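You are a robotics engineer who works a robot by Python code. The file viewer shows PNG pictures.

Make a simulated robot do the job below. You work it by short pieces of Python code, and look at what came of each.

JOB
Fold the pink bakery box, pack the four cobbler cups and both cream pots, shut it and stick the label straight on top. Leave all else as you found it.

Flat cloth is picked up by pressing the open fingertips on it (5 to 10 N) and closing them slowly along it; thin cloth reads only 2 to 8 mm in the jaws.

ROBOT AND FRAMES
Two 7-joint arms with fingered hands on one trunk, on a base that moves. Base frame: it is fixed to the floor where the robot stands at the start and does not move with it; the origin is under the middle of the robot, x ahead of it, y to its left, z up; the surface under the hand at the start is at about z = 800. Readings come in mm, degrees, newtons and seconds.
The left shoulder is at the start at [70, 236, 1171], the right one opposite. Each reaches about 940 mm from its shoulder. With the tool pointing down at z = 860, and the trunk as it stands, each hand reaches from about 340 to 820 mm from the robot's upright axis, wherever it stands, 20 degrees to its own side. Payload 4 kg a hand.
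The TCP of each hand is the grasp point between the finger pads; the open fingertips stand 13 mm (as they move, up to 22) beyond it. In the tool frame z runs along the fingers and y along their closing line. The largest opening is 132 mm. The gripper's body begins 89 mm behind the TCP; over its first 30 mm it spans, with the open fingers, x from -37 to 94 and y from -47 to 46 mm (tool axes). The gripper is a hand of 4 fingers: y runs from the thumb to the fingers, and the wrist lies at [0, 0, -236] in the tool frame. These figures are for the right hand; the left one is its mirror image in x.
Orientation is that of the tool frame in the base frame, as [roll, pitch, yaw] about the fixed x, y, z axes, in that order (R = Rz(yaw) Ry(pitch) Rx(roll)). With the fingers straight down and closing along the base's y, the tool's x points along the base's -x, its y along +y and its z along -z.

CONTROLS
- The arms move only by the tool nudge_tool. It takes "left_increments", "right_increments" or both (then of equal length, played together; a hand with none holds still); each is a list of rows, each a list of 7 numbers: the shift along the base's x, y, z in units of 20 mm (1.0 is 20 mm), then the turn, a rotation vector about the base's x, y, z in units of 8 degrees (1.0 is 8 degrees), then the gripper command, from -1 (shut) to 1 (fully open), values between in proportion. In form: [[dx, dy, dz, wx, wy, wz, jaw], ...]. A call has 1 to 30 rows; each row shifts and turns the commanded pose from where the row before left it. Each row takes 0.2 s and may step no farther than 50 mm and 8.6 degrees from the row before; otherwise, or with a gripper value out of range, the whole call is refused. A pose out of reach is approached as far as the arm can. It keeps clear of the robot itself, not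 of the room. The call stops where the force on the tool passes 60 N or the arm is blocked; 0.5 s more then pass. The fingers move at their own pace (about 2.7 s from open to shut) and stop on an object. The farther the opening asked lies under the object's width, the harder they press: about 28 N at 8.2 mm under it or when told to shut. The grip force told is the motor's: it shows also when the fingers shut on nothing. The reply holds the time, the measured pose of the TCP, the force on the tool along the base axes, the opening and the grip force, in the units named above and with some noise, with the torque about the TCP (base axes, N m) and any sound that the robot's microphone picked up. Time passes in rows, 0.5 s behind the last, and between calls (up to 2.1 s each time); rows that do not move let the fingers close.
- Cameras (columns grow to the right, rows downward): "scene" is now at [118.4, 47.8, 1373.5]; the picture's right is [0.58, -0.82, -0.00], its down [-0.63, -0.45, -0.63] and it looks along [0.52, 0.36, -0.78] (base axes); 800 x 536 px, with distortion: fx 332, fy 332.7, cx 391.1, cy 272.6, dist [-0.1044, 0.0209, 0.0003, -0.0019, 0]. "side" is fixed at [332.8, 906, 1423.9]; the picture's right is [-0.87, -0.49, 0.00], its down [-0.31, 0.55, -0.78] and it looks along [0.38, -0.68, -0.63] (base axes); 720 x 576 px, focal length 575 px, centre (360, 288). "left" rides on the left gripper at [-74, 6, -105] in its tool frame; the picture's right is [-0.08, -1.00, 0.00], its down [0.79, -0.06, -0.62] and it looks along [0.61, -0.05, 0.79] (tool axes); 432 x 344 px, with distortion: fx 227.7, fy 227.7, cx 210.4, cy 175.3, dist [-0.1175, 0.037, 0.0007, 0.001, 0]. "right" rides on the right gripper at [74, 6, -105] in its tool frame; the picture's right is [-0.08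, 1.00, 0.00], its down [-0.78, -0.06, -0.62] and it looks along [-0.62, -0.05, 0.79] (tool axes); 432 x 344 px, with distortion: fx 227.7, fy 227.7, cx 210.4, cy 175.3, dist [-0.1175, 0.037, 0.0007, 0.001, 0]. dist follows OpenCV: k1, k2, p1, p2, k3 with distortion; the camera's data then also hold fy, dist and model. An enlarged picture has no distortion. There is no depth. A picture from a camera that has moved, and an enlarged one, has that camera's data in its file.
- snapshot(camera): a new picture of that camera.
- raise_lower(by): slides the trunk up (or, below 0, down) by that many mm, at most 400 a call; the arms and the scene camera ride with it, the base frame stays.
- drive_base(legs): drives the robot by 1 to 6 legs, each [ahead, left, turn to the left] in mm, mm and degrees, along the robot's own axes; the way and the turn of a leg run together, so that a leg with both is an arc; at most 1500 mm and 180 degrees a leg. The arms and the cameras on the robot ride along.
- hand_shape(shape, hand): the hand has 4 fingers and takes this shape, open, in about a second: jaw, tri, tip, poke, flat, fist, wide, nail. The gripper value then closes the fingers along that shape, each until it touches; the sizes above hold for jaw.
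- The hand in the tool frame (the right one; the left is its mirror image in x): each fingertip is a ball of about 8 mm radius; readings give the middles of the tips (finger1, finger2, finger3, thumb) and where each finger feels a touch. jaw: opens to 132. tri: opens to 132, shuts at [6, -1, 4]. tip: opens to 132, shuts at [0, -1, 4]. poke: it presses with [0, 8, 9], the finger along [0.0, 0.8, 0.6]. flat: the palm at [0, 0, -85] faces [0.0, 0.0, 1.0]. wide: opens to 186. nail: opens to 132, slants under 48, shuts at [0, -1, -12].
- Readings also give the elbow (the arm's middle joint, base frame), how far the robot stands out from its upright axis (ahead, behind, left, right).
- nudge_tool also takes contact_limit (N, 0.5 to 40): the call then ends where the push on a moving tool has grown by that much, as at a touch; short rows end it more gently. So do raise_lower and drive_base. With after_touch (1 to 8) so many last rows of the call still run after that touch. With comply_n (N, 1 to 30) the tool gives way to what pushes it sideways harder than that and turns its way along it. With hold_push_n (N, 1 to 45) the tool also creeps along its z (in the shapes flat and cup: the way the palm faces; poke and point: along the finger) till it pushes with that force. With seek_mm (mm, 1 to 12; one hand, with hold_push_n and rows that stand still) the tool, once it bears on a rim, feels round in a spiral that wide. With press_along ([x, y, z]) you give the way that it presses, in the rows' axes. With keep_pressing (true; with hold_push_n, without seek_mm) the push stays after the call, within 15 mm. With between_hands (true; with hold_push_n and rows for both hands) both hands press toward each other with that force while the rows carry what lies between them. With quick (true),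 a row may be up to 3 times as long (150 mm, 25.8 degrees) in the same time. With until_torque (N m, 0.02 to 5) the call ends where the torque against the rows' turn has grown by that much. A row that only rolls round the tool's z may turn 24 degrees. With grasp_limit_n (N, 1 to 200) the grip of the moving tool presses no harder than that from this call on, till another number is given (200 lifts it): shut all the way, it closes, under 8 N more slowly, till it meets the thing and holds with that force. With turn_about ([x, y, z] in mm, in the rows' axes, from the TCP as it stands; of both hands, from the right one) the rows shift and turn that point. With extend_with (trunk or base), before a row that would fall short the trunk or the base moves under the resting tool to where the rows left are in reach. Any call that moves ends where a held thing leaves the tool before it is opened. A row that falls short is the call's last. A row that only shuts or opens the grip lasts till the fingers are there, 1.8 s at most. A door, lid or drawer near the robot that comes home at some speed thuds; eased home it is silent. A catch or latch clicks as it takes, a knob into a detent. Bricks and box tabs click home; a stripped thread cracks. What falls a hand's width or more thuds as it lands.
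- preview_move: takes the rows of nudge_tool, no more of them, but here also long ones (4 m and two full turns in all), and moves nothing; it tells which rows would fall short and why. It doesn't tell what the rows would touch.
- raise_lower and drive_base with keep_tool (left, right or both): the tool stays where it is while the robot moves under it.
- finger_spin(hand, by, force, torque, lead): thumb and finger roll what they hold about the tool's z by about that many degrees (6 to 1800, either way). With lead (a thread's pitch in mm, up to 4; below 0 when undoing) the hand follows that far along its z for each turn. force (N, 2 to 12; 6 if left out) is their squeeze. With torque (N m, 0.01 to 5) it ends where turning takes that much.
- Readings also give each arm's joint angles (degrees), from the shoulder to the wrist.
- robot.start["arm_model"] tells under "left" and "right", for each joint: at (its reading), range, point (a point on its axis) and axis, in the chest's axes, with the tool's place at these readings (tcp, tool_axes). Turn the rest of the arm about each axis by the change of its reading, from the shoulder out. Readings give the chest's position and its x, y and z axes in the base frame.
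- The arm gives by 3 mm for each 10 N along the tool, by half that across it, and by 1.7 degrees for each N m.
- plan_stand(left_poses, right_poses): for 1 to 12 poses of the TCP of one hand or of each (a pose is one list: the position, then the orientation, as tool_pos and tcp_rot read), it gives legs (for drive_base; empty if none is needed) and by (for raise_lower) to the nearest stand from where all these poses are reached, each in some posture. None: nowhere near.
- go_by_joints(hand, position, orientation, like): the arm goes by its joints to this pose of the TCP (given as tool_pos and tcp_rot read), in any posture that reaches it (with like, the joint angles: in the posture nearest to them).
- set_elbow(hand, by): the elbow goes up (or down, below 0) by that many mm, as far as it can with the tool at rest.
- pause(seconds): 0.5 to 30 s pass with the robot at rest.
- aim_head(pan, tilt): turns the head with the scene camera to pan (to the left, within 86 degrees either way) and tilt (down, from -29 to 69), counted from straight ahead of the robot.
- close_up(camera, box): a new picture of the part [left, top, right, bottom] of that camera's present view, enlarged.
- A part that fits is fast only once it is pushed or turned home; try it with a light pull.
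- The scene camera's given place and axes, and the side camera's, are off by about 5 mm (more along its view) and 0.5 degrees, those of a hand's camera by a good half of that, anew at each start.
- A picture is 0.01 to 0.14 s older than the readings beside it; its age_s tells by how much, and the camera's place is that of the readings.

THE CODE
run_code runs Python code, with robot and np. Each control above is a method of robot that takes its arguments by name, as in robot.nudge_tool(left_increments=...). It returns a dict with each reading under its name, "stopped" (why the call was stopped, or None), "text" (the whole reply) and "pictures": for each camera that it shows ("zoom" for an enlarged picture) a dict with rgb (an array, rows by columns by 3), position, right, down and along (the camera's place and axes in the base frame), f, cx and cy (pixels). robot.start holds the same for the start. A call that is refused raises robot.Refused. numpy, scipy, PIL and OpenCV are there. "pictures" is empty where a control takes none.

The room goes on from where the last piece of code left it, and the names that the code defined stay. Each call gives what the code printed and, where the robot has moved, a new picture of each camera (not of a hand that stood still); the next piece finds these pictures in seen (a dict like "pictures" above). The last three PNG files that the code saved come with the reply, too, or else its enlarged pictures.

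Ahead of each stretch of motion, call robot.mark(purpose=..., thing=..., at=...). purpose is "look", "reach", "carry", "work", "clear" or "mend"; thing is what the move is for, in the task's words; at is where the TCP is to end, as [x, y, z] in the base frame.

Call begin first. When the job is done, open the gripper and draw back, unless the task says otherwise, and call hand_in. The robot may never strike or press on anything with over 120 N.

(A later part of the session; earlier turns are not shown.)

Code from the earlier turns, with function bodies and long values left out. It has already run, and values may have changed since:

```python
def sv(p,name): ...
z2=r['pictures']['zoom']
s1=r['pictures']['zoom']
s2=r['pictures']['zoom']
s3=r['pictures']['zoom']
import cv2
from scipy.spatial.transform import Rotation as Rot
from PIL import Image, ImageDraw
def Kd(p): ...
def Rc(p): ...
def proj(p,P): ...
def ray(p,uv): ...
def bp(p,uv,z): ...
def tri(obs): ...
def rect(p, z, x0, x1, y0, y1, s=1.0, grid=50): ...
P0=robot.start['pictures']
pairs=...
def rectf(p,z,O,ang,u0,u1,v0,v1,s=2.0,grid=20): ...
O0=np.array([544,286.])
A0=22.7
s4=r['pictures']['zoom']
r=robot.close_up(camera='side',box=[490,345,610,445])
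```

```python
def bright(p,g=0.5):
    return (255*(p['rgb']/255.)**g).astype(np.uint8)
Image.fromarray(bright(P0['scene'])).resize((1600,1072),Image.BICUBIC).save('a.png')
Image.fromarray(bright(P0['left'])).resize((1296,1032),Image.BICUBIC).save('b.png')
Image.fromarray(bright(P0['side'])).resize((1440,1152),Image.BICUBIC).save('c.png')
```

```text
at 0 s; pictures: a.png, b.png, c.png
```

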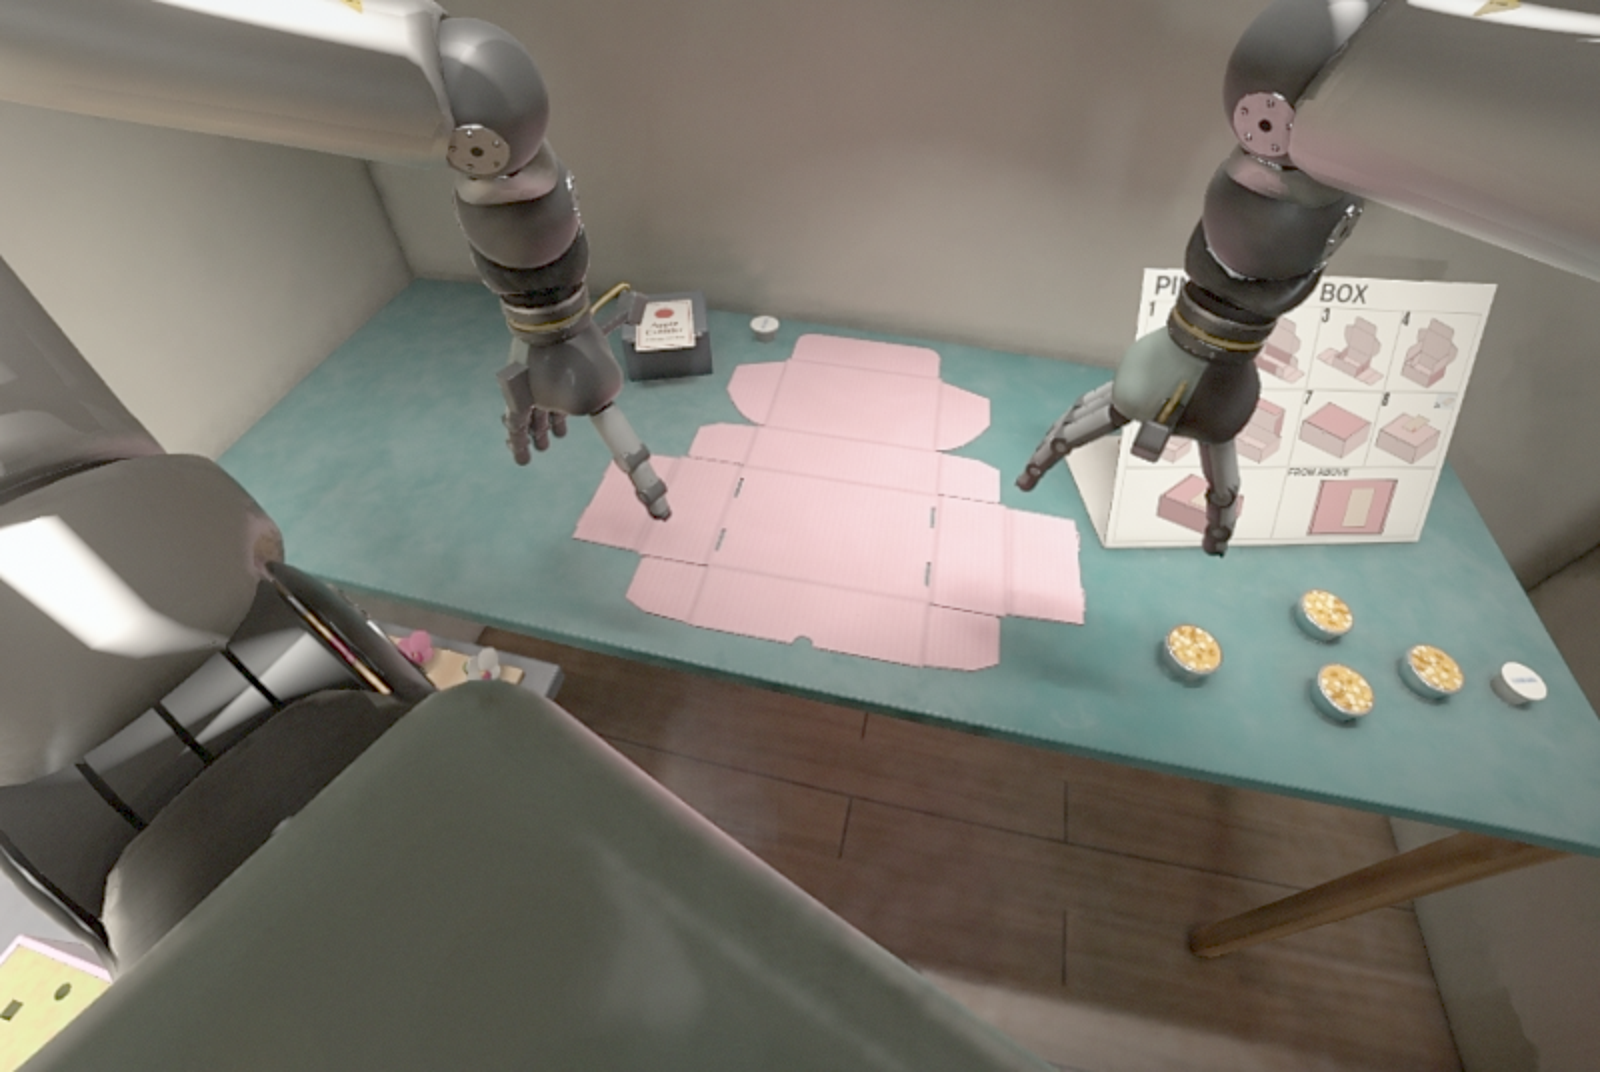

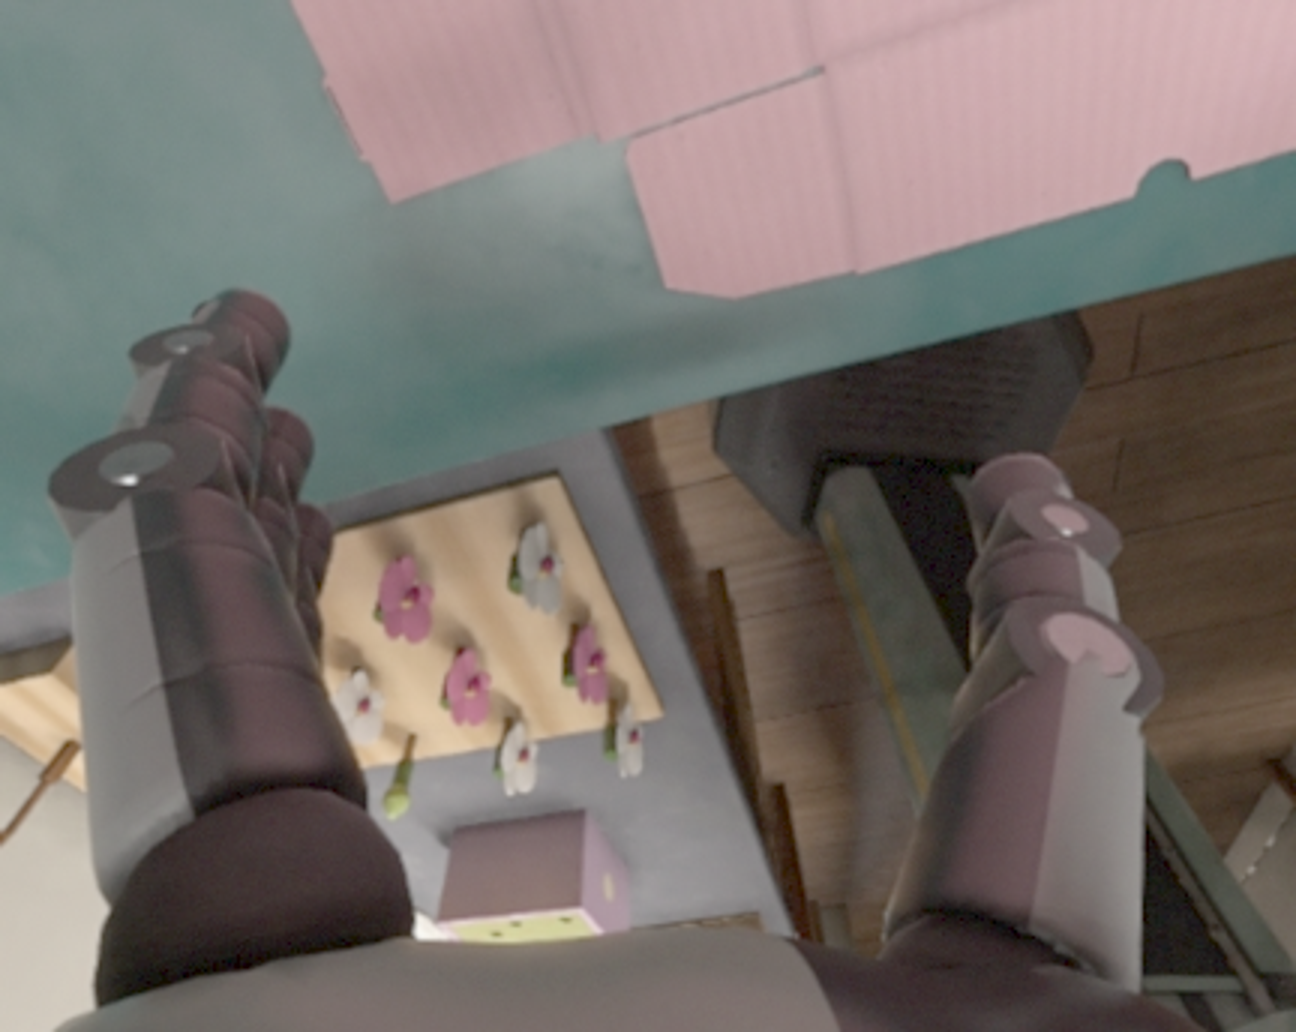

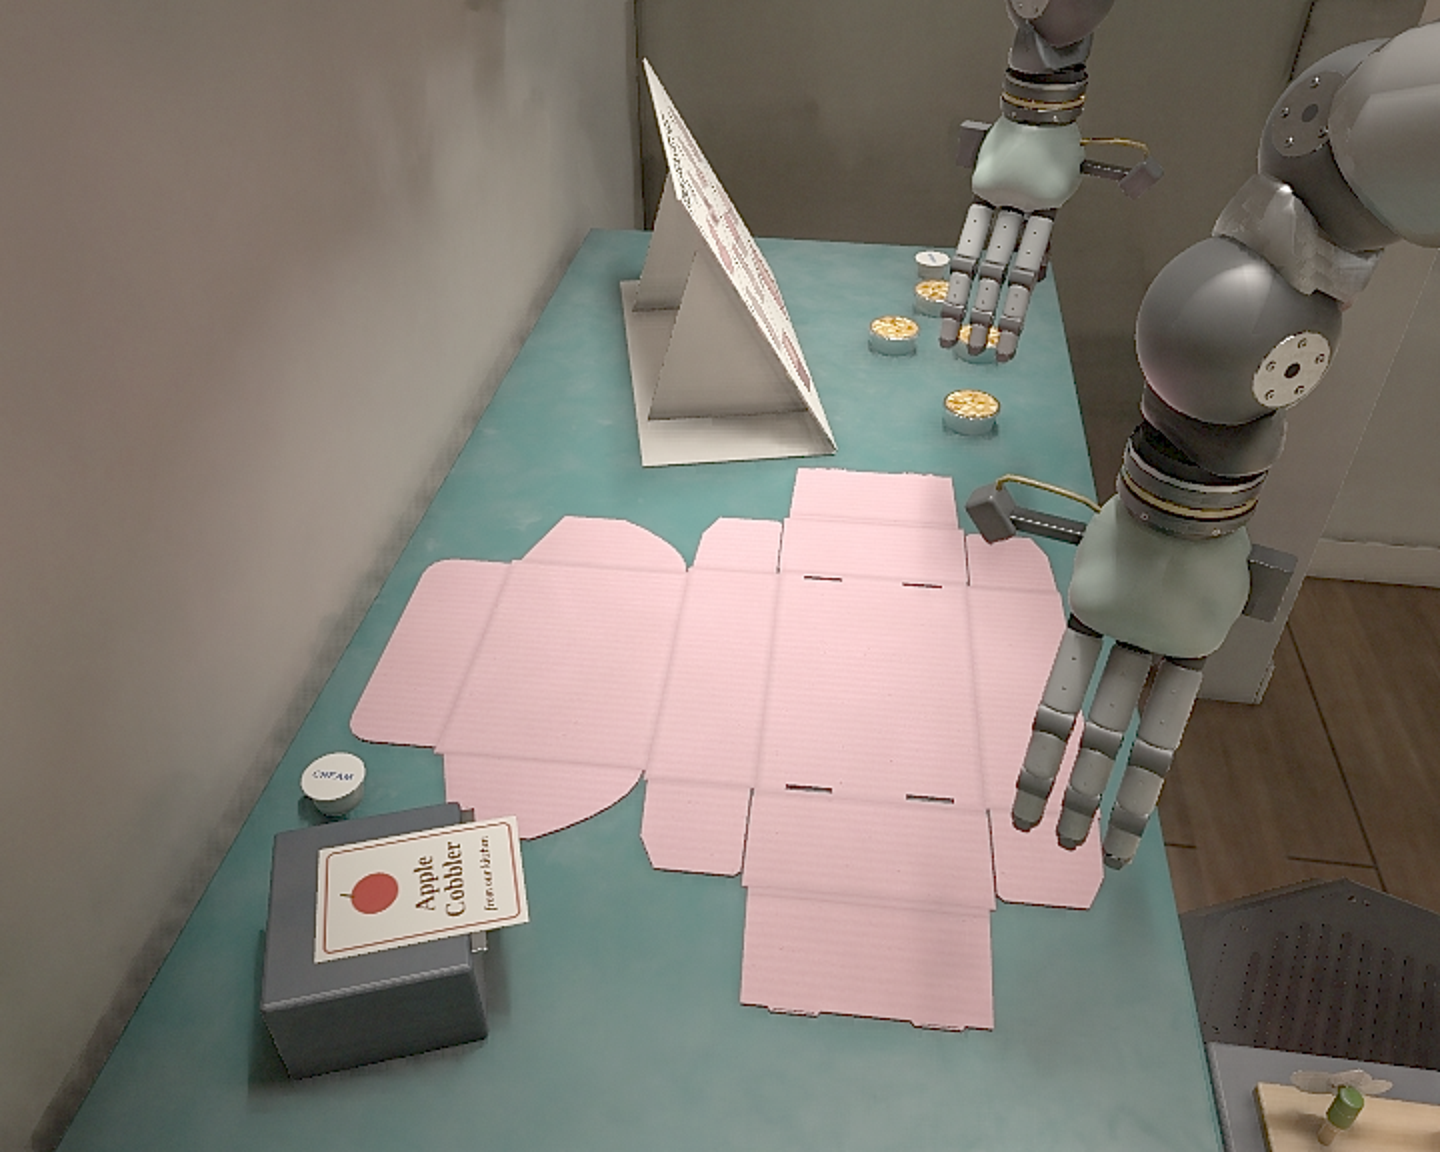

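```python
np.set_printoptions(precision=1,suppress=True,linewidth=160)
sc,sd,lc,rc=P0['scene'],P0['side'],P0['left'],P0['right']
a0=np.radians(A0); Uh=np.array([np.cos(a0),np.sin(a0),0]); Vh=np.array([-np.sin(a0),np.cos(a0),0])
def tob(P): 
    d=np.array(P)-np.r_[O0,0]; return np.array([d@Uh,d@Vh,d[2]])
X,e=tri([(sc,(281,333)),(sd,(603,522))]); print('side table corner',X,e,tob(X))
for uv in [(203,143),(263,312)]: print(' edge',tob(bp(lc,uv,X[2])))
print('robot',tob([3,2,0]))
print('table edge',[tob(bp(sc,uv,800)) for uv in [(170,293),(400,345),(600,385),(790,424)]])
print('table back',[tob(bp(sc,uv,800)) for uv in [(207,140),(400,160),(540,183)]])
print('card',[tob(bp(sc,uv,800)) for uv in [(553,273),(710,270)]], tob(bp(sd,(322,232),800)))
print('card top',[tob(tri([(sc,(748,142)),(sd,(323,30))])[0]),tri([(sc,(572,134)),(sd,(340,100))])])
# robot base corners from the left cam
for zb_ in (100,200): print('base',[bp(lc,uv,zb_) for uv in [(239,133),(239,152),(266,178),(358,104),(364,118)]])
for n,a,b in [('cup1',(596,324),(486,202)),('cup2',(662,305),(447,164)),('cup4',(716,333),(467,146)),('cream1',(762,341),(466,129)),('cream2',(382,161),(167,388))]:
    X,e=tri([(sc,a),(sd,b)]); print(n,X,e,tob(X))
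for a,b in [((205,9),(178,197)),((146,14),(170,367)),((134,78),(495,305)),((213,72),(475,145))]:
    X,e=tri([(z2,a),(s3,b)]); print('label',X,e,tob(X))
AM=robot.start['arm_model']
def fk(h,q):
    m=AM[h]; R=np.eye(3); t=np.zeros(3); pts=[];axs=[]
    for i in range(7):
        p=np.array(m['point'][i]); a=np.array(m['axis'][i]); a=a/np.linalg.norm(a)
        pts.append(R@p+t); axs.append(R@a)
        Ri=Rot.from_rotvec(a*np.radians(q[i]-m['at'][i])).as_matrix()
        t=R@(p-Ri@p)+t; R=R@Ri
    T=np.array(m['tool_axes']).T
    return R@np.array(m['tcp'])+t, R@T, np.array(pts), np.array(axs)
for h in ('left','right'):
    print(h,fk(h,AM[h]['at'])[0]); o=fk(h,[0]*7); print(o[0],o[1].round(2).tolist(),o[2],o[3].round(2).tolist(),sep='\n')
```

```text
side table corner [255.5 436.1 753. ] [5.9 5.9] [-208.2  249.8  753. ]
 edge [-212.8  246.9  753. ]
 edge [-945.3  273.5  753. ]
robot [-608.7  -53.2    0. ]
table edge [array([-191.2,  510.1,  800. ]), array([-198.2,   -9.3,  800. ]), array([-204.1, -384.5,  800. ]), array([-215.2, -734.1,  800. ])]
table back [array([419.8, 811. , 800. ]), array([419.2, 116.2, 800. ]), array([ 400.6, -312.3,  800. ])]
card [array([  49.9, -316.3,  800. ]), array([ 150.7, -726.2,  800. ])] [ 222.1 -275.9  800. ]
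card top [array([ 272.4, -667.7, 1068. ]), (array([ 815.7,  103.5, 1065.2]), array([0.5, 0.5]))]
base [array([-56.8, 258.8, 100. ]), array([-162.7,  242.7,  100. ]), array([-317.9,   67.9,  100. ]), array([ 141., -264.,  100.]), array([  78.4, -325.7,  100. ])]
base [array([ -6. , 276.8, 200. ]), array([-101. ,  262.4,  200. ]), array([-240.3,  105.5,  200. ]), array([ 171.4, -192.2,  200. ]), array([ 115.2, -247.6,  200. ])]
cup1 [601.1 -97.7 831.4] [2.1 2.1] [ -95.4 -376.   831.4]
cup2 [ 731.2 -210.4  832.6] [1.4 1.4] [ -18.9 -530.1  832.6]
cup4 [ 726.2 -321.8  831.3] [1.7 1.7] [ -66.4 -631.   831.3]
cream1 [ 762.1 -409.1  832.4] [1.6 1.6] [ -67.1 -725.5  832.4]
cream2 [818.3 575.1 823. ] [0.7 0.7] [364.7 160.9 823. ]
label [743.2 649.8 872.8] [0.7 0.7] [324.2 258.7 872.8]
label [702.4 701.4 865.3] [3.8 3.8] [306.5 322.1 865.3]
label [609.4 627.7 870.4] [0.7 0.7] [192.2 290.  870.4]
label [660.9 571.2 870.6] [0.8 0.8] [217.9 218.  870.6]
left [ 356.   423.7 -198.1]
[  69.3  235.1 -941.5]
[[0.0, 1.0, 0.0], [1.0, -0.0, 0.0], [0.0, 0.0, -1.0]]
[[  66.4  160.2    0.8]
 [  66.4  233.4    0.9]
 [  66.8  233.6 -103.3]
 [  98.9  234.1 -346.4]
 [  68.4  234.6 -626.7]
 [  68.5  234.7 -705.2]
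 [  68.7  234.8 -760.2]]
[[0.0, -1.0, -0.0], [1.0, 0.0, 0.0], [-0.0, -0.0, 1.0], [-0.0, -1.0, -0.0], [1.0, -0.0, 0.0], [-0.0, -1.0, -0.0], [-0.0, -0.0, 1.0]]
right [ 553.    23.8 -162.5]
[  69.2 -236.  -942.3]
[[0.0, 1.0, 0.0], [1.0, -0.0, 0.0], [0.0, 0.0, -1.0]]
[[  66.4 -164.4    0.2]
 [  66.4 -237.6    0.1]
 [  66.7 -237.5 -104.1]
 [  98.8 -237.  -347.2]
 [  68.3 -236.6 -627.5]
 [  68.5 -236.4 -706. ]
 [  68.7 -236.4 -761. ]]
[[0.0, -1.0, -0.0], [-1.0, 0.0, -0.0], [0.0, 0.0, -1.0], [-0.0, -1.0, -0.0], [-1.0, 0.0, -0.0], [-0.0, -1.0, -0.0], [0.0, 0.0, -1.0]]
at 0 s; pictures: none, as the robot has not moved
```

```python
from scipy.optimize import least_squares
def Rzy(z,y):
    z=np.array(z,float); z/=np.linalg.norm(z); y=np.array(y,float); y=y-z*(y@z); y/=np.linalg.norm(y)
    return np.stack([np.cross(y,z),y,z],1)
def ik(h,p,R,q0=None,n=6,seed=0):
    rg=np.array(AM[h]['range']); rs=np.random.RandomState(seed); best=[]
    mid=rg.mean(1); half=(rg[:,1]-rg[:,0])/2
    for k in range(n):
        q=np.array(q0,float) if (q0 is not None and k==0) else mid+half*rs.uniform(-.6,.6,7)
        def f(q):
            t,Rr,_,_=fk(h,q)
            return np.r_[t-p,200*Rot.from_matrix(Rr@R.T).as_rotvec(),0.7*((q-mid)/half)**3]
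        s=least_squares(f,np.clip(q,rg[:,0]+.1,rg[:,1]-.1),bounds=(rg[:,0],rg[:,1]),max_nfev=60)
        best.append((s.cost,np.linalg.norm(s.fun[:6]),s.x))
    best.sort(key=lambda t:t[0]); return best[0][1],best[0][2]
def td(t,az):  # tool z for a tilt t from straight down, pointing toward azimuth az (deg from +u)
    t,az=np.radians(t),np.radians(az); return np.array([np.sin(t)*np.cos(az),np.sin(t)*np.sin(az),-np.cos(t)])
tests=[('left','front lift',[-130,50,830],Rzy(td(25,0),[1,0,0])),
('right','front lift',[-130,-50,830],Rzy(td(25,0),[1,0,0])),
('right','front end',[-30,-50,860],Rzy(td(10,0),[1,0,0])),
('right','hold',[0,-40,815],Rzy(td(30,90),[1,0,0])),
('right','hold2',[0,-40,815],Rzy(td(30,60),[-.5,1,0])),
('left','hold',[10,60,815],Rzy(td(25,-90),[0,-1,0])),
('left','wing',[205,150,830],Rzy(td(30,-45),[1,-1,0])),
('left','side',[0,255,830],Rzy(td(25,-90),[0,-1,0])),
('right','side',[-30,-255,830],Rzy(td(25,90),[0,1,0])),
('right','sideend',[0,-100,830],Rzy(td(0,90),[0,1,0])),
('left','sideend',[0,100,830],Rzy(td(0,90),[0,-1,0])),
('left','cream2',[365,161,815],Rzy(td(30,0),[0,-1,0])),
('right','cream1',[-67,-725,815],Rzy(td(0,0),[0,1,0])),
('right','cup',[-30,50,825],Rzy(td(0,0),[0,1,0])),
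]
import time
for du,dz in [(110,0),(110,120)]:
    print('forward',du,'raise',dz)
    for h,n,p,R in tests:
        e,q=ik(h,np.array(p,float)-[-609+du,-53,1170+dz],R,n=3)
        print(f'{h:6s}{n:11s}{e:6.1f}',q.round(0),fk(h,q)[2][3].round(0))
print('leg foot',tob(bp(lc,(238,190),0)),tob(bp(lc,(258,262),0)))
```

```text
forward 110 raise 0
left  front lift    1.7 [  68.   33. -119.  144.   78. -115.   40.] [ 346.  401. -124.]
right front lift    9.5 [  17.   15.  -61.  134.    0. -115.   62.] [ 181. -299. -324.]
right front end    28.2 [ 92.  14. -93. 102. -84.  -4. 172.] [ 410. -293.   13.]
right hold          0.0 [ 77.  32. -87. 101. -60.   0. 156.] [ 370. -395.  -67.]
right hold2         0.0 [ 82.  33. -96. 113. -54. -19.  42.] [ 372. -399.  -46.]
left  hold          0.0 [  89.   46. -101.  104.  -57.    9.   60.] [332. 460.  -9.]
left  wing          0.0 [ 83.  42. -91.  76. -54.   2.  79.] [344. 443. -33.]
left  side          0.0 [  94.   66. -106.   99.  -64.   21.   35.] [234. 539.   7.]
right side          0.0 [  91.   61. -101.  113.  -60.   12.   53.] [ 263. -525.   -3.]
right sideend       0.0 [ 108.   13. -119.   99.  -63.   13.   85.] [ 399. -288.   91.]
left  sideend       0.0 [ 108.   29. -121.  106.  -65.   10.   75.] [371. 380.  87.]
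left  cream2        0.0 [ 64.   4. -12.  28. -19. -60. -65.] [ 392.  248. -124.]
right cream1        0.0 [-44. 120.  -2.  76. -45.  31.  11.] [ 206. -541.  102.]
right cup           0.0 [ 104.   -9. -114.   84.  -66.   16.   93.] [ 399. -156.   69.]
forward 110 raise 120
left  front lift    0.0 [  7.  37. -61. 132.  17. -91.  51.] [ 116.  423. -287.]
right front lift    0.0 [ 17.  22. -70. 122.  -1. -99.  72.] [ 175. -337. -316.]
right front end     0.0 [  17.    2.  -45.  105.   20. -110.   26.] [ 189. -228. -326.]
right hold          0.0 [ 59.  28. -81.  89. -58.  -8. 139.] [ 343. -375. -161.]
right hold2         0.0 [ 56.  32. -83. 101. -49. -29.  18.] [ 328. -393. -171.]
left  hold          0.0 [ 69.  42. -94.  93. -54.   1.  47.] [328. 442. -98.]
left  wing          0.0 [ 65.  37. -80.  64. -49.  -3.  64.] [ 340.  416. -117.]
left  side          0.0 [ 72.  61. -96.  89. -57.  14.  27.] [249. 524. -62.]
right side          0.0 [ 68.  57. -93. 102. -55.   3.  41.] [ 268. -510.  -81.]
right sideend       0.0 [  89.   12. -117.   89.  -63.   -0.   77.] [ 412. -284.  -19.]
left  sideend       0.0 [  89.   29. -116.   96.  -64.   -4.   67.] [384. 376. -19.]
left  cream2       18.8 [ 62.  -1.  -2.  10.   0. -40. -88.] [ 388.  224. -133.]
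right cream1        0.0 [ 72.  72. -99.  57. -65.   9. -12.] [ 197. -557.  -49.]
right cup           0.0 [  83.   -9. -111.   71.  -69.   -0.   82.] [ 401. -152.  -52.]
leg foot [-1006.    312.5     0. ] [-1889.1   348.2     0. ]
at 0 s; pictures: none, as the robot has not moved
```

```python
print('partition',bp(sd,(630,352),0),bp(sd,(600,348),0))
def show(r,keys=None):
    for h in ('left','right'):
        if h+'_tool_pos' in r:
            print(h,'box',tob(r[h+'_tool_pos']),'rot',r[h+'_tcp_rot'],'F',r[h+'_wrist_force'],'w',r[h+'_gripper_width'],'gf',r[h+'_gripper_force'],'q',np.round(r[h+'_joint angles']))
    print('t',r.get('clock'),'stopped:',r.get('stopped'))
robot.mark(purpose='reach',thing='pink bakery box',at=[560,290,1100])
r=robot.raise_lower(by=100); show(r)
r=robot.drive_base(legs=[[108,22,22.7]]); show(r)
r=robot.aim_head(pan=5,tilt=54); print(r['text'])
last=r
```

```text
partition [ 198.1 -774.9    0. ] [ 292.7 -744.7    0. ]
left box [-114.7  200.6 1067.4] rot [-179.8, -0.1, 179.9] F [1.1, -0.1, 0.0] w 131.6 gf 0.1 q [   1.  128.   -5.  130.  -61.   26. -136.]
right box [ -85.1 -244.3 1103.4] rot [-179.8, -0.1, 180.0] F [0.4, -0.4, 0.4] w 132.0 gf 0.0 q [ 117.    0. -106.   73.  -84.   30.   70.]
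t 1.8 stopped: None
left box [-142.6  375.8 1067.7] rot [-179.8, -0.2, -157.3] F [-0.2, -0.5, -0.3] w 131.6 gf 0.0 q [   1.  128.   -5.  130.  -62.   26. -136.]
right box [  55.4  -23.8 1103.4] rot [-179.9, -0.2, -157.2] F [0.2, 0.1, 0.3] w 132.0 gf 0.0 q [ 117.    0. -106.   73.  -84.   30.   70.]
t 3.8 stopped: None
clock: 5.2
left_tool_pos: [268.3, 576.9, 1068.7]
left_tcp_rot: [-179.9, -0.1, -157.3]
left_wrist_force: [-0.1, 0.0, 0.2]
left_torque: [0.03, -0.02, -0.02]
left_gripper_width: 131.6
left_gripper_force: 0.1
left_shape: jaw
left_fingertips: [[-22.3, 73.9, 5.2], [-0.1, 73.9, 4.5], [23.1, 73.6, 4.4], [0.4, -75.5, 4.3]]
left_joint angles: [1.2, 128.0, -4.7, 129.7, -61.5, 26.4, -135.5]
left_elbow: [-8.9, 552.2, 1484.6]
right_tool_pos: [603.8, 284.8, 1103.8]
right_tcp_rot: [-180.0, -0.1, -157.2]
right_wrist_force: [-0.3, 0.7, 0.7]
right_torque: [0.0, 0.0, -0.01]
right_gripper_width: 132.0
right_gripper_force: 0.1
right_shape: jaw
right_fingertips: [[22.9, 73.8, 5.5], [0.0, 73.9, 5.2], [-22.9, 74.4, 3.9], [-1.0, -75.4, 3.2]]
right_joint angles: [117.1, 0.4, -106.1, 72.8, -83.5, 30.4, 70.2]
right_elbow: [531.8, -0.8, 1425.3]
trunk travel left (down, up): [-750.0, 190.0]
robot x, y, heading: [99.1, 38.7, 22.9]
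stands out: [611.0, 288.0, 598.0, 297.0]
chest position: [101.6, 46.2, 1270.6]
chest axes: [[0.9219, 0.3874, -0.0031], [-0.3874, 0.9219, -0.0018], [0.0021, 0.0029, 1.0]]
head pan, tilt: [4.9, 54.0]
at 5 s; pictures: scene, right, left, side
```

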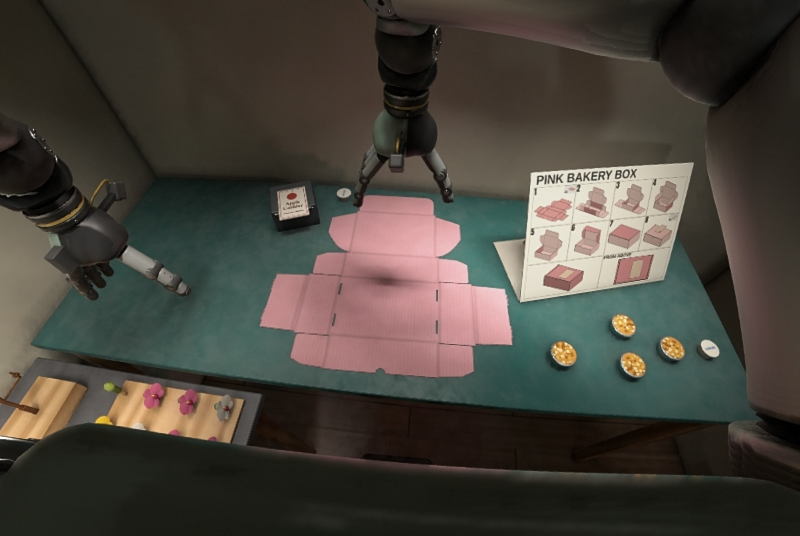

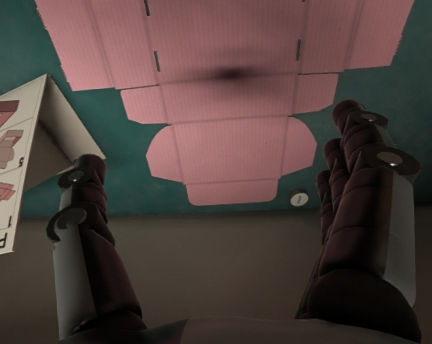

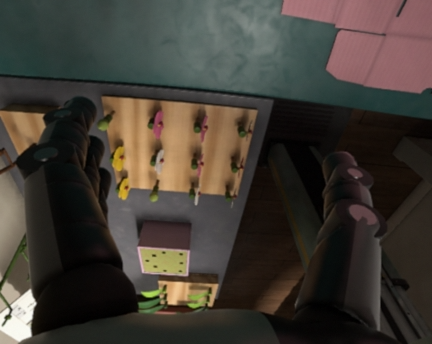

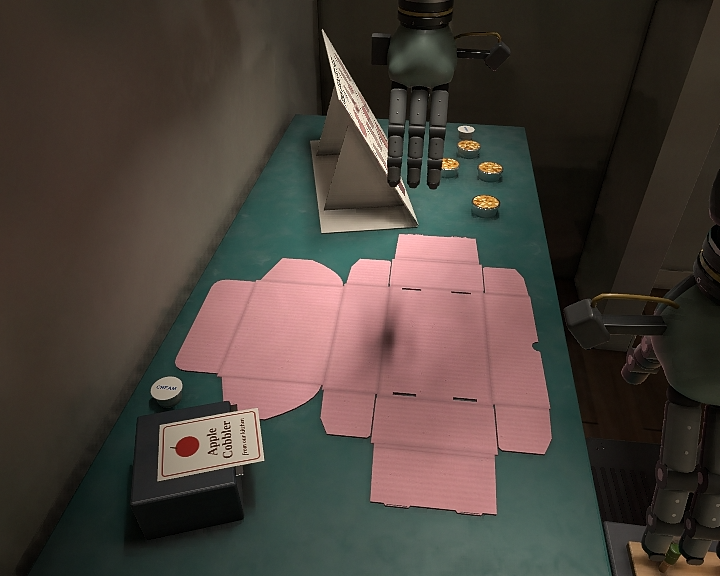

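```python
P1=dict(seen)
def zoom(cam,box): return robot.close_up(camera=cam,box=[int(b) for b in box])['pictures']['zoom']
zcard=zoom('scene',[510,155,710,305])
zcard2=zoom('scene',[580,240,690,300])
zb1=zoom('scene',[250,190,525,385])
zr1=zoom('right',[20,0,420,215])
sv(zcard,'a.png'); sv(zcard2,'b.png')
Image.fromarray(np.hstack([rectf(zb1,803,O0,A0,-180,400,-310,310,1.5),rectf(zr1,803,O0,A0,-180,400,-310,310,1.5)])).save('c.png')
```

```text
at 5 s; pictures: a.png, b.png, c.png
```

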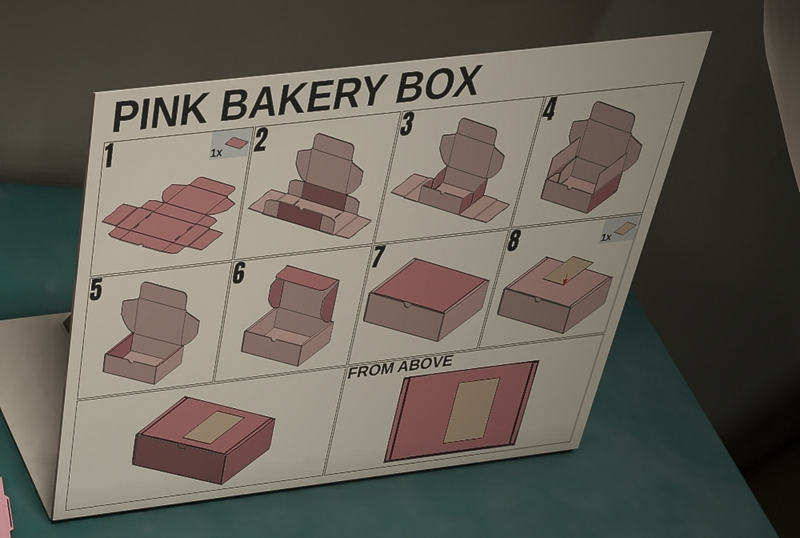

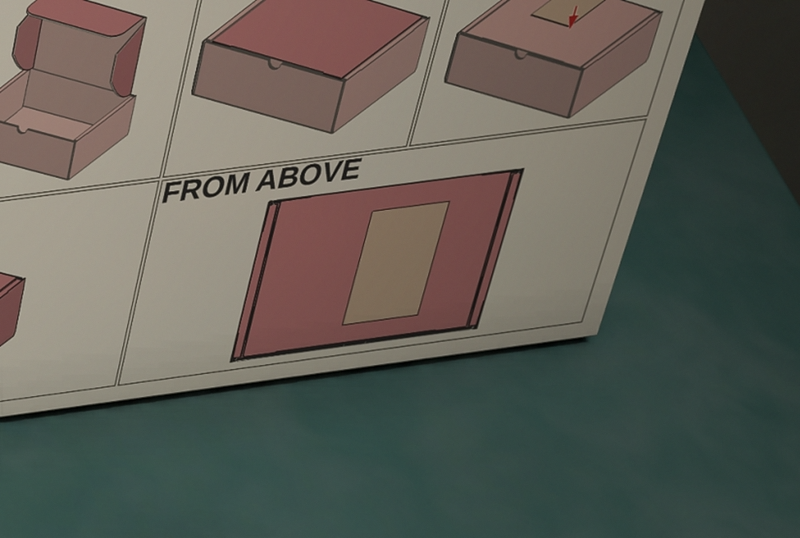

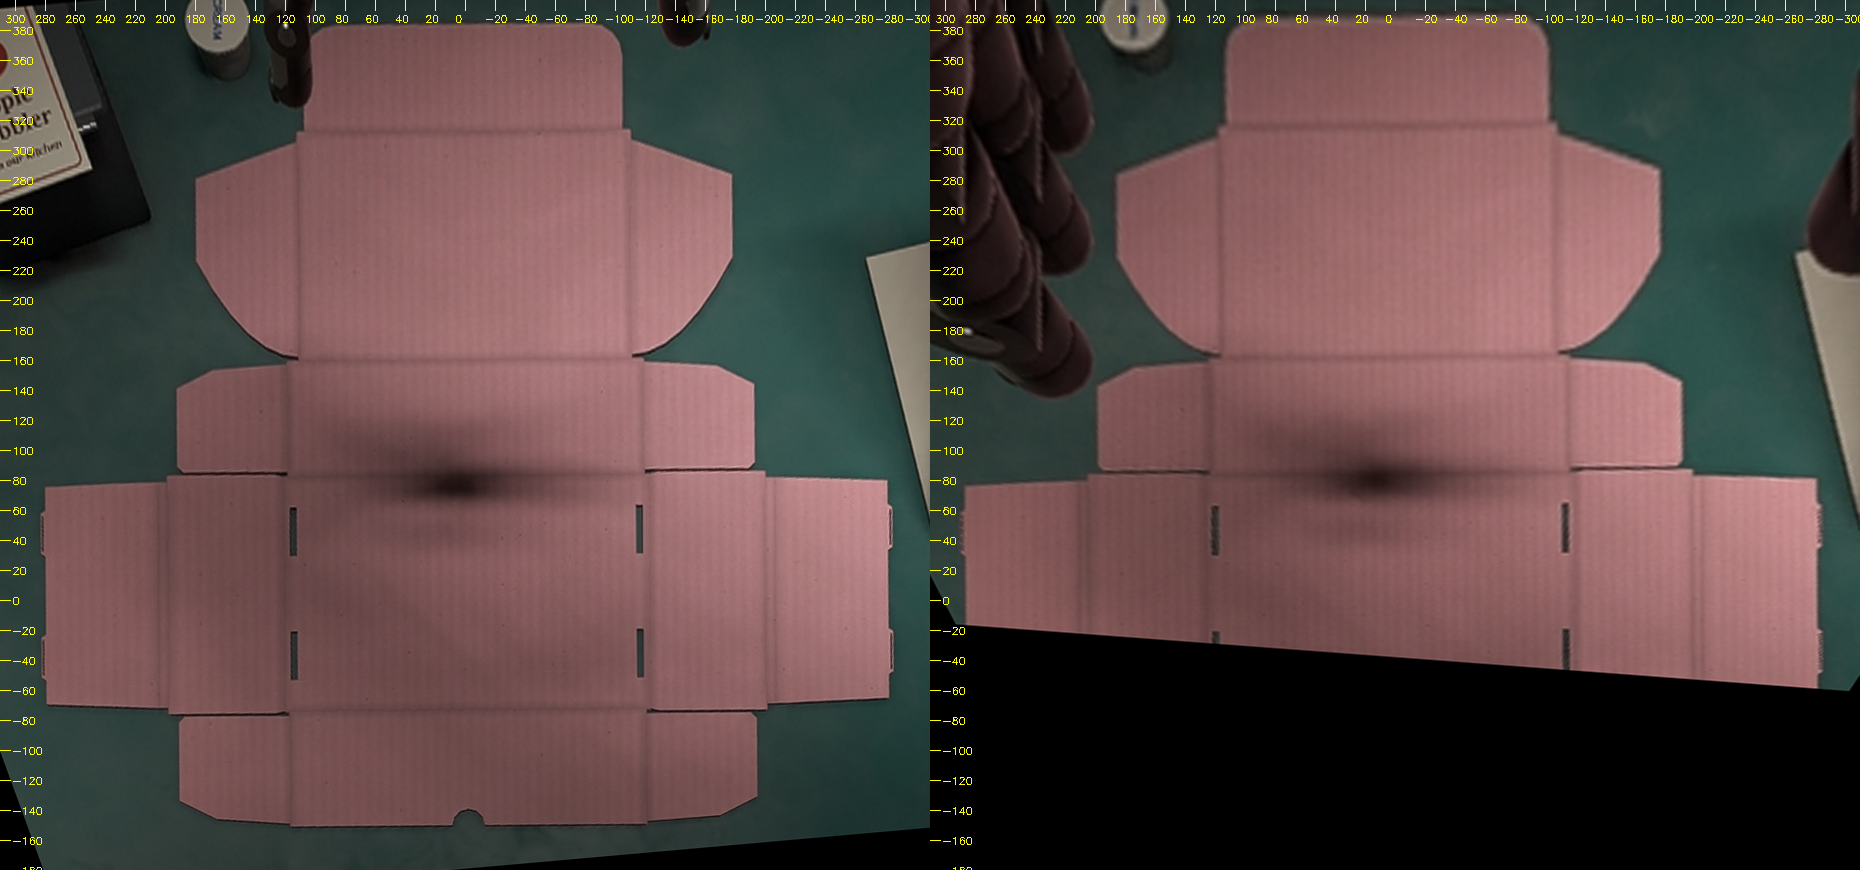

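```python
Hm=cv2.getPerspectiveTransform(np.float32([(269,201),(523,169),(477,328),(231,361)]),np.float32([(123,80),(-123,80),(-123,-80),(123,-80)]))
print('label on card (v,u)',cv2.perspectiveTransform(np.float32([[(372,212),(449,201),(418,315),(342,325)]]),Hm)[0])
from scipy.ndimage import map_coordinates, gaussian_filter
SEG=np.array([[-156,20,-156,112],[-154,124,-151,164],[-150,171,-139,191],[-134,194,-88,194],
 [-76,208,-73,278],[-15,283,15,283],[-70,283,-60,283],[60,283,70,283],[76,208,73,278],[88,194,134,194],[150,171,139,191],[154,132,151,164],
 [227,180,274,180],[281,175,302,118],[316,107,358,107],[381,5,381,85]],float)
sideFull=zoom('side',[160,220,570,530])
views=[('scene',z2),('scene',zb1),('side',s4),('right',zr1),('right',P0['right']),('left',P0['left']),('left',P1['left'])]
CAMS=['scene','side','right','left']
def corr(p,e):
    q=dict(p); R=Rc(p); q['position']=p['position']+e[:3]@R
    R2=Rot.from_rotvec(np.radians(e[3:])).as_matrix()@R
    q['right'],q['down'],q['along']=R2; return q
def unpack(x):
    return {c:x[6*i:6*i+6] for i,c in enumerate(CAMS)}, x[24:28], x[28:].reshape(-1,2)
def segpts(pose,off,si,sg,t):
    s=SEG[si]; a=s[:2];b=s[2:]; d=(b-a)/np.linalg.norm(b-a); n=np.array([-d[1],d[0]])
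    P=a+t[:,None]*(b-a)+n*(off[si,0]+off[si,1]*(t[:,None]-.5)); P=P*[1,sg]; n=n*[1,sg]
    an=np.radians(pose[2]); M=np.array([[np.cos(an),np.sin(an)],[-np.sin(an),np.cos(an)]])
    return np.c_[P@M+pose[:2],np.full(len(P),pose[3])], np.r_[n@M,0]
x=np.r_[np.zeros(24),O0[0]+3,O0[1]+1,A0-.2,803,np.zeros(2*len(SEG))]
pk=[gaussian_filter((p['rgb'][...,0].astype(float)-p['rgb'][...,1]),0.7) for c,p in views]
for it,rad in enumerate([9,5,3]):
    E,pose,off=unpack(x); obs=[]
    for vi,(c,p) in enumerate(views):
        q=corr(p,E[c]); Hh,Ww=pk[vi].shape
        for si in range(len(SEG)):
            for sg in (1,-1):
                t=np.linspace(.05,.95,5); P,n=segpts(pose,off,si,sg,t); ss=np.linspace(-rad,rad,61)
                for k in range(len(t)):
                    uv=proj(q,P[k]+ss[:,None]*n)
                    if uv.min()<3 or uv[:,0].max()>Ww-4 or uv[:,1].max()>Hh-4: continue
                    pr=map_coordinates(pk[vi],[uv[:,1],uv[:,0]],order=1)
                    lo,hi=sorted([pr[:4].mean(),pr[-4:].mean()])
                    if hi<25 or lo>-3: continue
                    mid=hi*.5-2; j=np.where((pr[:-1]-mid)*(pr[1:]-mid)<=0)[0]
                    if len(j)!=1: continue
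                    j=j[0]; w=(mid-pr[j])/(pr[j+1]-pr[j]); obs.append((vi,si,sg,t[k],*(uv[j]+w*(uv[j+1]-uv[j]))))
    obs=np.array(obs)
    nrm=[ (ray(p,obs[obs[:,0]==vi][:,4:6])@Rc(p).T if (obs[:,0]==vi).any() else None) for vi,(c,p) in enumerate(views)]
    def res(x):
        E,pose,off=unpack(x); out=[]
        an=np.radians(pose[2]); M=np.array([[np.cos(an),np.sin(an)],[-np.sin(an),np.cos(an)]])
        for vi,(c,p) in enumerate(views):
            o=obs[obs[:,0]==vi]
            if not len(o): continue
            q=corr(p,E[c]); v=nrm[vi]@Rc(q); X=q['position']+v*((pose[3]-q['position'][2])/v[:,2])[:,None]
            B=(X[:,:2]-pose[:2])@M.T; B[:,1]*=o[:,2]; s=SEG[o[:,1].astype(int)]; d=s[:,2:]-s[:,:2]; d/=np.linalg.norm(d,axis=1)[:,None]
            n=np.c_[-d[:,1],d[:,0]]; oo=off[o[:,1].astype(int)]
            out.append((((B-s[:,:2])*n).sum(1)-oo[:,0]-oo[:,1]*(o[:,3]-.5))/1.0)
        for c in CAMS:
            k=1 if c in('scene','side') else .6; out.append(E[c]/(np.array([3,3,5,.35,.35,.35])*k))
        out+= [off.ravel()/3,[(pose[3]-803)/3],[(off[4,0]+off[8,0])*5]]
        return np.concatenate(out)
    s=least_squares(res,x,loss='soft_l1'); x=s.x; print(it,len(obs),np.std(s.fun[:len(obs)]))
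E,pose,off=unpack(x); np.set_printoptions(precision=2); print(E,pose); 
for si in range(len(SEG)):
    print(si,segpts([0,0,0,0],off,si,1,np.array([0,1.]))[0][:,:2].round(1).tolist())
np.set_printoptions(precision=1)
```

```text
label on card (v,u) [[ 17.8  55.9]
 [-57.   57.1]
 [-57.4 -57.5]
 [ 18.5 -57.4]]
0 635 0.3179927618723207
1 646 0.15896638949902064
2 605 0.12453897730917367
{'scene': array([-2.88, -0.45, -7.34, -0.01, -0.09, -0.17]), 'side': array([-1.8 , -0.51,  2.61,  0.03,  0.28,  0.24]), 'right': array([-0.15, -0.33,  0.88,  0.03,  0.22, -0.08]), 'left': array([-0.49,  3.04,  1.19, -0.07, -0.05,  0.25])} [548.65 288.9   22.95 801.42]
0 [[-156.8, 20.0], [-156.9, 112.0]]
1 [[-154.7, 124.1], [-151.9, 164.1]]
2 [[-150.7, 171.4], [-140.4, 191.8]]
3 [[-134.0, 194.7], [-88.0, 194.7]]
4 [[-76.2, 208.0], [-73.4, 278.0]]
5 [[-15.0, 284.0], [15.0, 283.9]]
6 [[-70.0, 283.9], [-60.0, 284.0]]
7 [[60.0, 284.1], [70.0, 283.9]]
8 [[76.1, 208.0], [73.6, 278.0]]
9 [[88.0, 194.6], [134.0, 194.6]]
10 [[150.7, 171.4], [140.5, 191.8]]
11 [[154.2, 132.0], [152.0, 164.1]]
12 [[227.0, 180.7], [274.0, 180.7]]
13 [[282.6, 175.6], [303.0, 118.4]]
14 [[316.0, 107.3], [358.0, 107.3]]
15 [[383.5, 5.0], [383.4, 85.0]]
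at 5 s; pictures: 023_zoom.png
```

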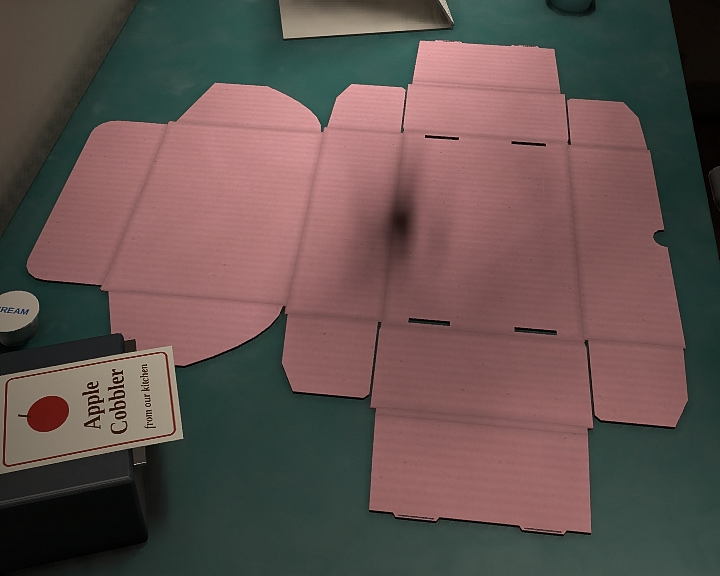

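```python
CE={c:E[c].copy() for c in CAMS}
def cal(c,p): return corr(p,CE[c])
def setframe(O,A):
    global O0,A0,Uh,Vh,RB
    O0=np.array(O,float);A0=A; a0=np.radians(A0); Uh=np.array([np.cos(a0),np.sin(a0),0]); Vh=np.array([-np.sin(a0),np.cos(a0),0]); RB=np.stack([Uh,Vh,[0,0,1.]],1)
setframe(pose[:2],pose[2])
def tow(B): return np.array(B,float)@RB.T+np.r_[O0,0]
def tob(P): return (np.array(P,float)-np.r_[O0,0])@RB
def czoom(cam,box): return cal(cam,zoom(cam,box))
ZT=pose[3]
im=rectf(cal('scene',z2),ZT,O0,A0,-170,400,-300,300,4.0,0).astype(float)[...,0]
im2=rectf(cal('side',s4),ZT,O0,A0,-170,400,-300,300,4.0,0).astype(float)[...,0]
from scipy.signal import find_peaks
from scipy.ndimage import gaussian_filter1d as g1
for I in (im,im2):
    pr=I[:,(300-60)*4:(300+60)*4].mean(1); d=g1(pr,14)-g1(pr,2); k,_=find_peaks(d,height=2.5); print('u creases',400-(k+.5)/4)
    for ua,ub in [(-15,15),(100,135),(230,270),(32,50)]:
        pr=I[(400-ub)*4:(400-ua)*4].mean(0); d=g1(pr,14)-g1(pr,2); k,_=find_peaks(d,height=2.0); print(' v creases',ua,300-(k+.5)/4)
zt=czoom('side',[400,490,460,530])
Image.fromarray(bright(zt)).save('a.png')
Image.fromarray(rectf(cal('side',s2),ZT,O0,A0,-100,100,90,300,5.0,10)).save('b.png')
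```

```text
u creases [ 385.6  310.9  156.9   79.1  -78.6 -157.6]
 v creases -15 [ 285.4  236.6  231.4  214.4  207.6  202.1  190.4  122.9   17.9   10.6    2.6  -12.4  -19.6  -27.6  -35.4  -42.6  -50.6  -65.9  -73.9  -96.6 -104.4 -123.6
 -140.9 -148.1 -156.4 -171.6 -179.1 -186.6 -201.4 -208.1 -221.9 -229.1 -244.9 -285.4]
 v creases 100 [ 196.1  138.4  119.4   80.1   49.6   11.4    3.6   -4.1  -19.4  -27.4  -34.6  -42.4  -50.1  -57.6  -65.4  -72.9  -80.6  -88.4  -95.9 -104.1 -119.6 -148.4
 -163.6 -171.1 -178.6 -196.1 -215.4 -231.1 -235.6 -292.1]
 v creases 230 [ 215.1  182.4  111.6 -111.6 -139.4 -154.6 -170.4 -182.4 -263.9]
 v creases 32 [ 288.6  285.9  254.9  237.4  228.4  224.9  215.4  207.4  201.4  165.1  141.6  117.9  115.9   56.4   33.9   10.6   -4.4  -20.1  -36.1  -42.9  -50.4  -58.1
  -65.9  -73.6  -81.1  -96.4 -116.1 -117.6 -156.4 -163.9 -179.1 -201.1 -208.4 -221.9 -237.1 -244.4 -259.6 -267.4 -275.1 -285.9 -288.6]
u creases [ 384.9  311.4  157.1   79.1  -78.9 -122.6 -140.4 -158.1]
 v creases -15 [ 284.9  267.4  252.6  244.6  221.6  207.9  201.1  164.9  141.6  122.9   94.4   78.9   71.6   63.6   55.4   48.4   40.6   33.1   25.1   17.4   10.1    2.4
   -5.4  -12.9  -20.1  -28.4  -36.1  -43.4  -51.1  -58.6  -66.4  -74.1  -82.1  -89.4  -97.1 -104.6 -112.4 -123.9 -141.1 -148.6 -156.6 -164.1 -172.1 -179.6
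 -187.1 -201.4 -208.1 -222.1 -229.6 -237.1 -245.1 -252.6 -260.4 -267.9 -275.1 -286.1]
 v creases 100 [ 195.6  137.6  130.6  119.4   94.9   87.4   79.6   64.1   56.6   49.1   41.4   33.4   26.1   18.4   10.6    3.1   -5.1  -12.4  -20.1  -27.6  -35.1  -43.1
  -50.6  -58.4  -65.9  -73.1  -81.1  -89.1  -96.6 -104.4 -119.4 -133.4 -140.9 -148.9 -156.1 -163.9 -171.6 -179.1 -186.4 -196.9 -291.6 -295.6]
 v creases 230 [ 290.9  268.9  264.1  257.4  243.4  237.1  234.6  231.6  227.4  223.4  218.4  214.6  209.6  205.1  199.6  193.6  185.6  183.4  170.6  111.6   73.1   34.9
   19.4   12.1    4.6   -2.9  -26.4  -34.1  -41.6  -48.9  -56.6  -64.6  -72.4  -79.9  -87.4  -95.1 -111.6 -116.1 -124.6 -132.1 -139.9 -147.1 -155.1 -163.1
 -170.9 -182.9]
 v creases 32 [ 287.9  285.4  267.4  236.6  229.4  221.4  207.6  201.1  180.1  164.6  149.4  141.4  115.4   94.1   86.9   78.9   71.1   55.9   40.9   33.1   25.4   17.9
   10.4    3.1   -4.9  -12.9  -20.6  -27.6  -36.4  -43.6  -50.9  -52.6  -58.6  -66.4  -73.9  -81.4  -89.1  -97.1 -104.4 -117.4 -125.9 -133.6 -141.4 -148.6
 -156.6 -164.1 -179.6 -187.4 -201.1 -208.4 -222.1 -229.4 -237.4 -244.6 -252.4 -260.1 -267.9 -275.4 -289.4]
at 5 s; pictures: a.png, b.png
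```

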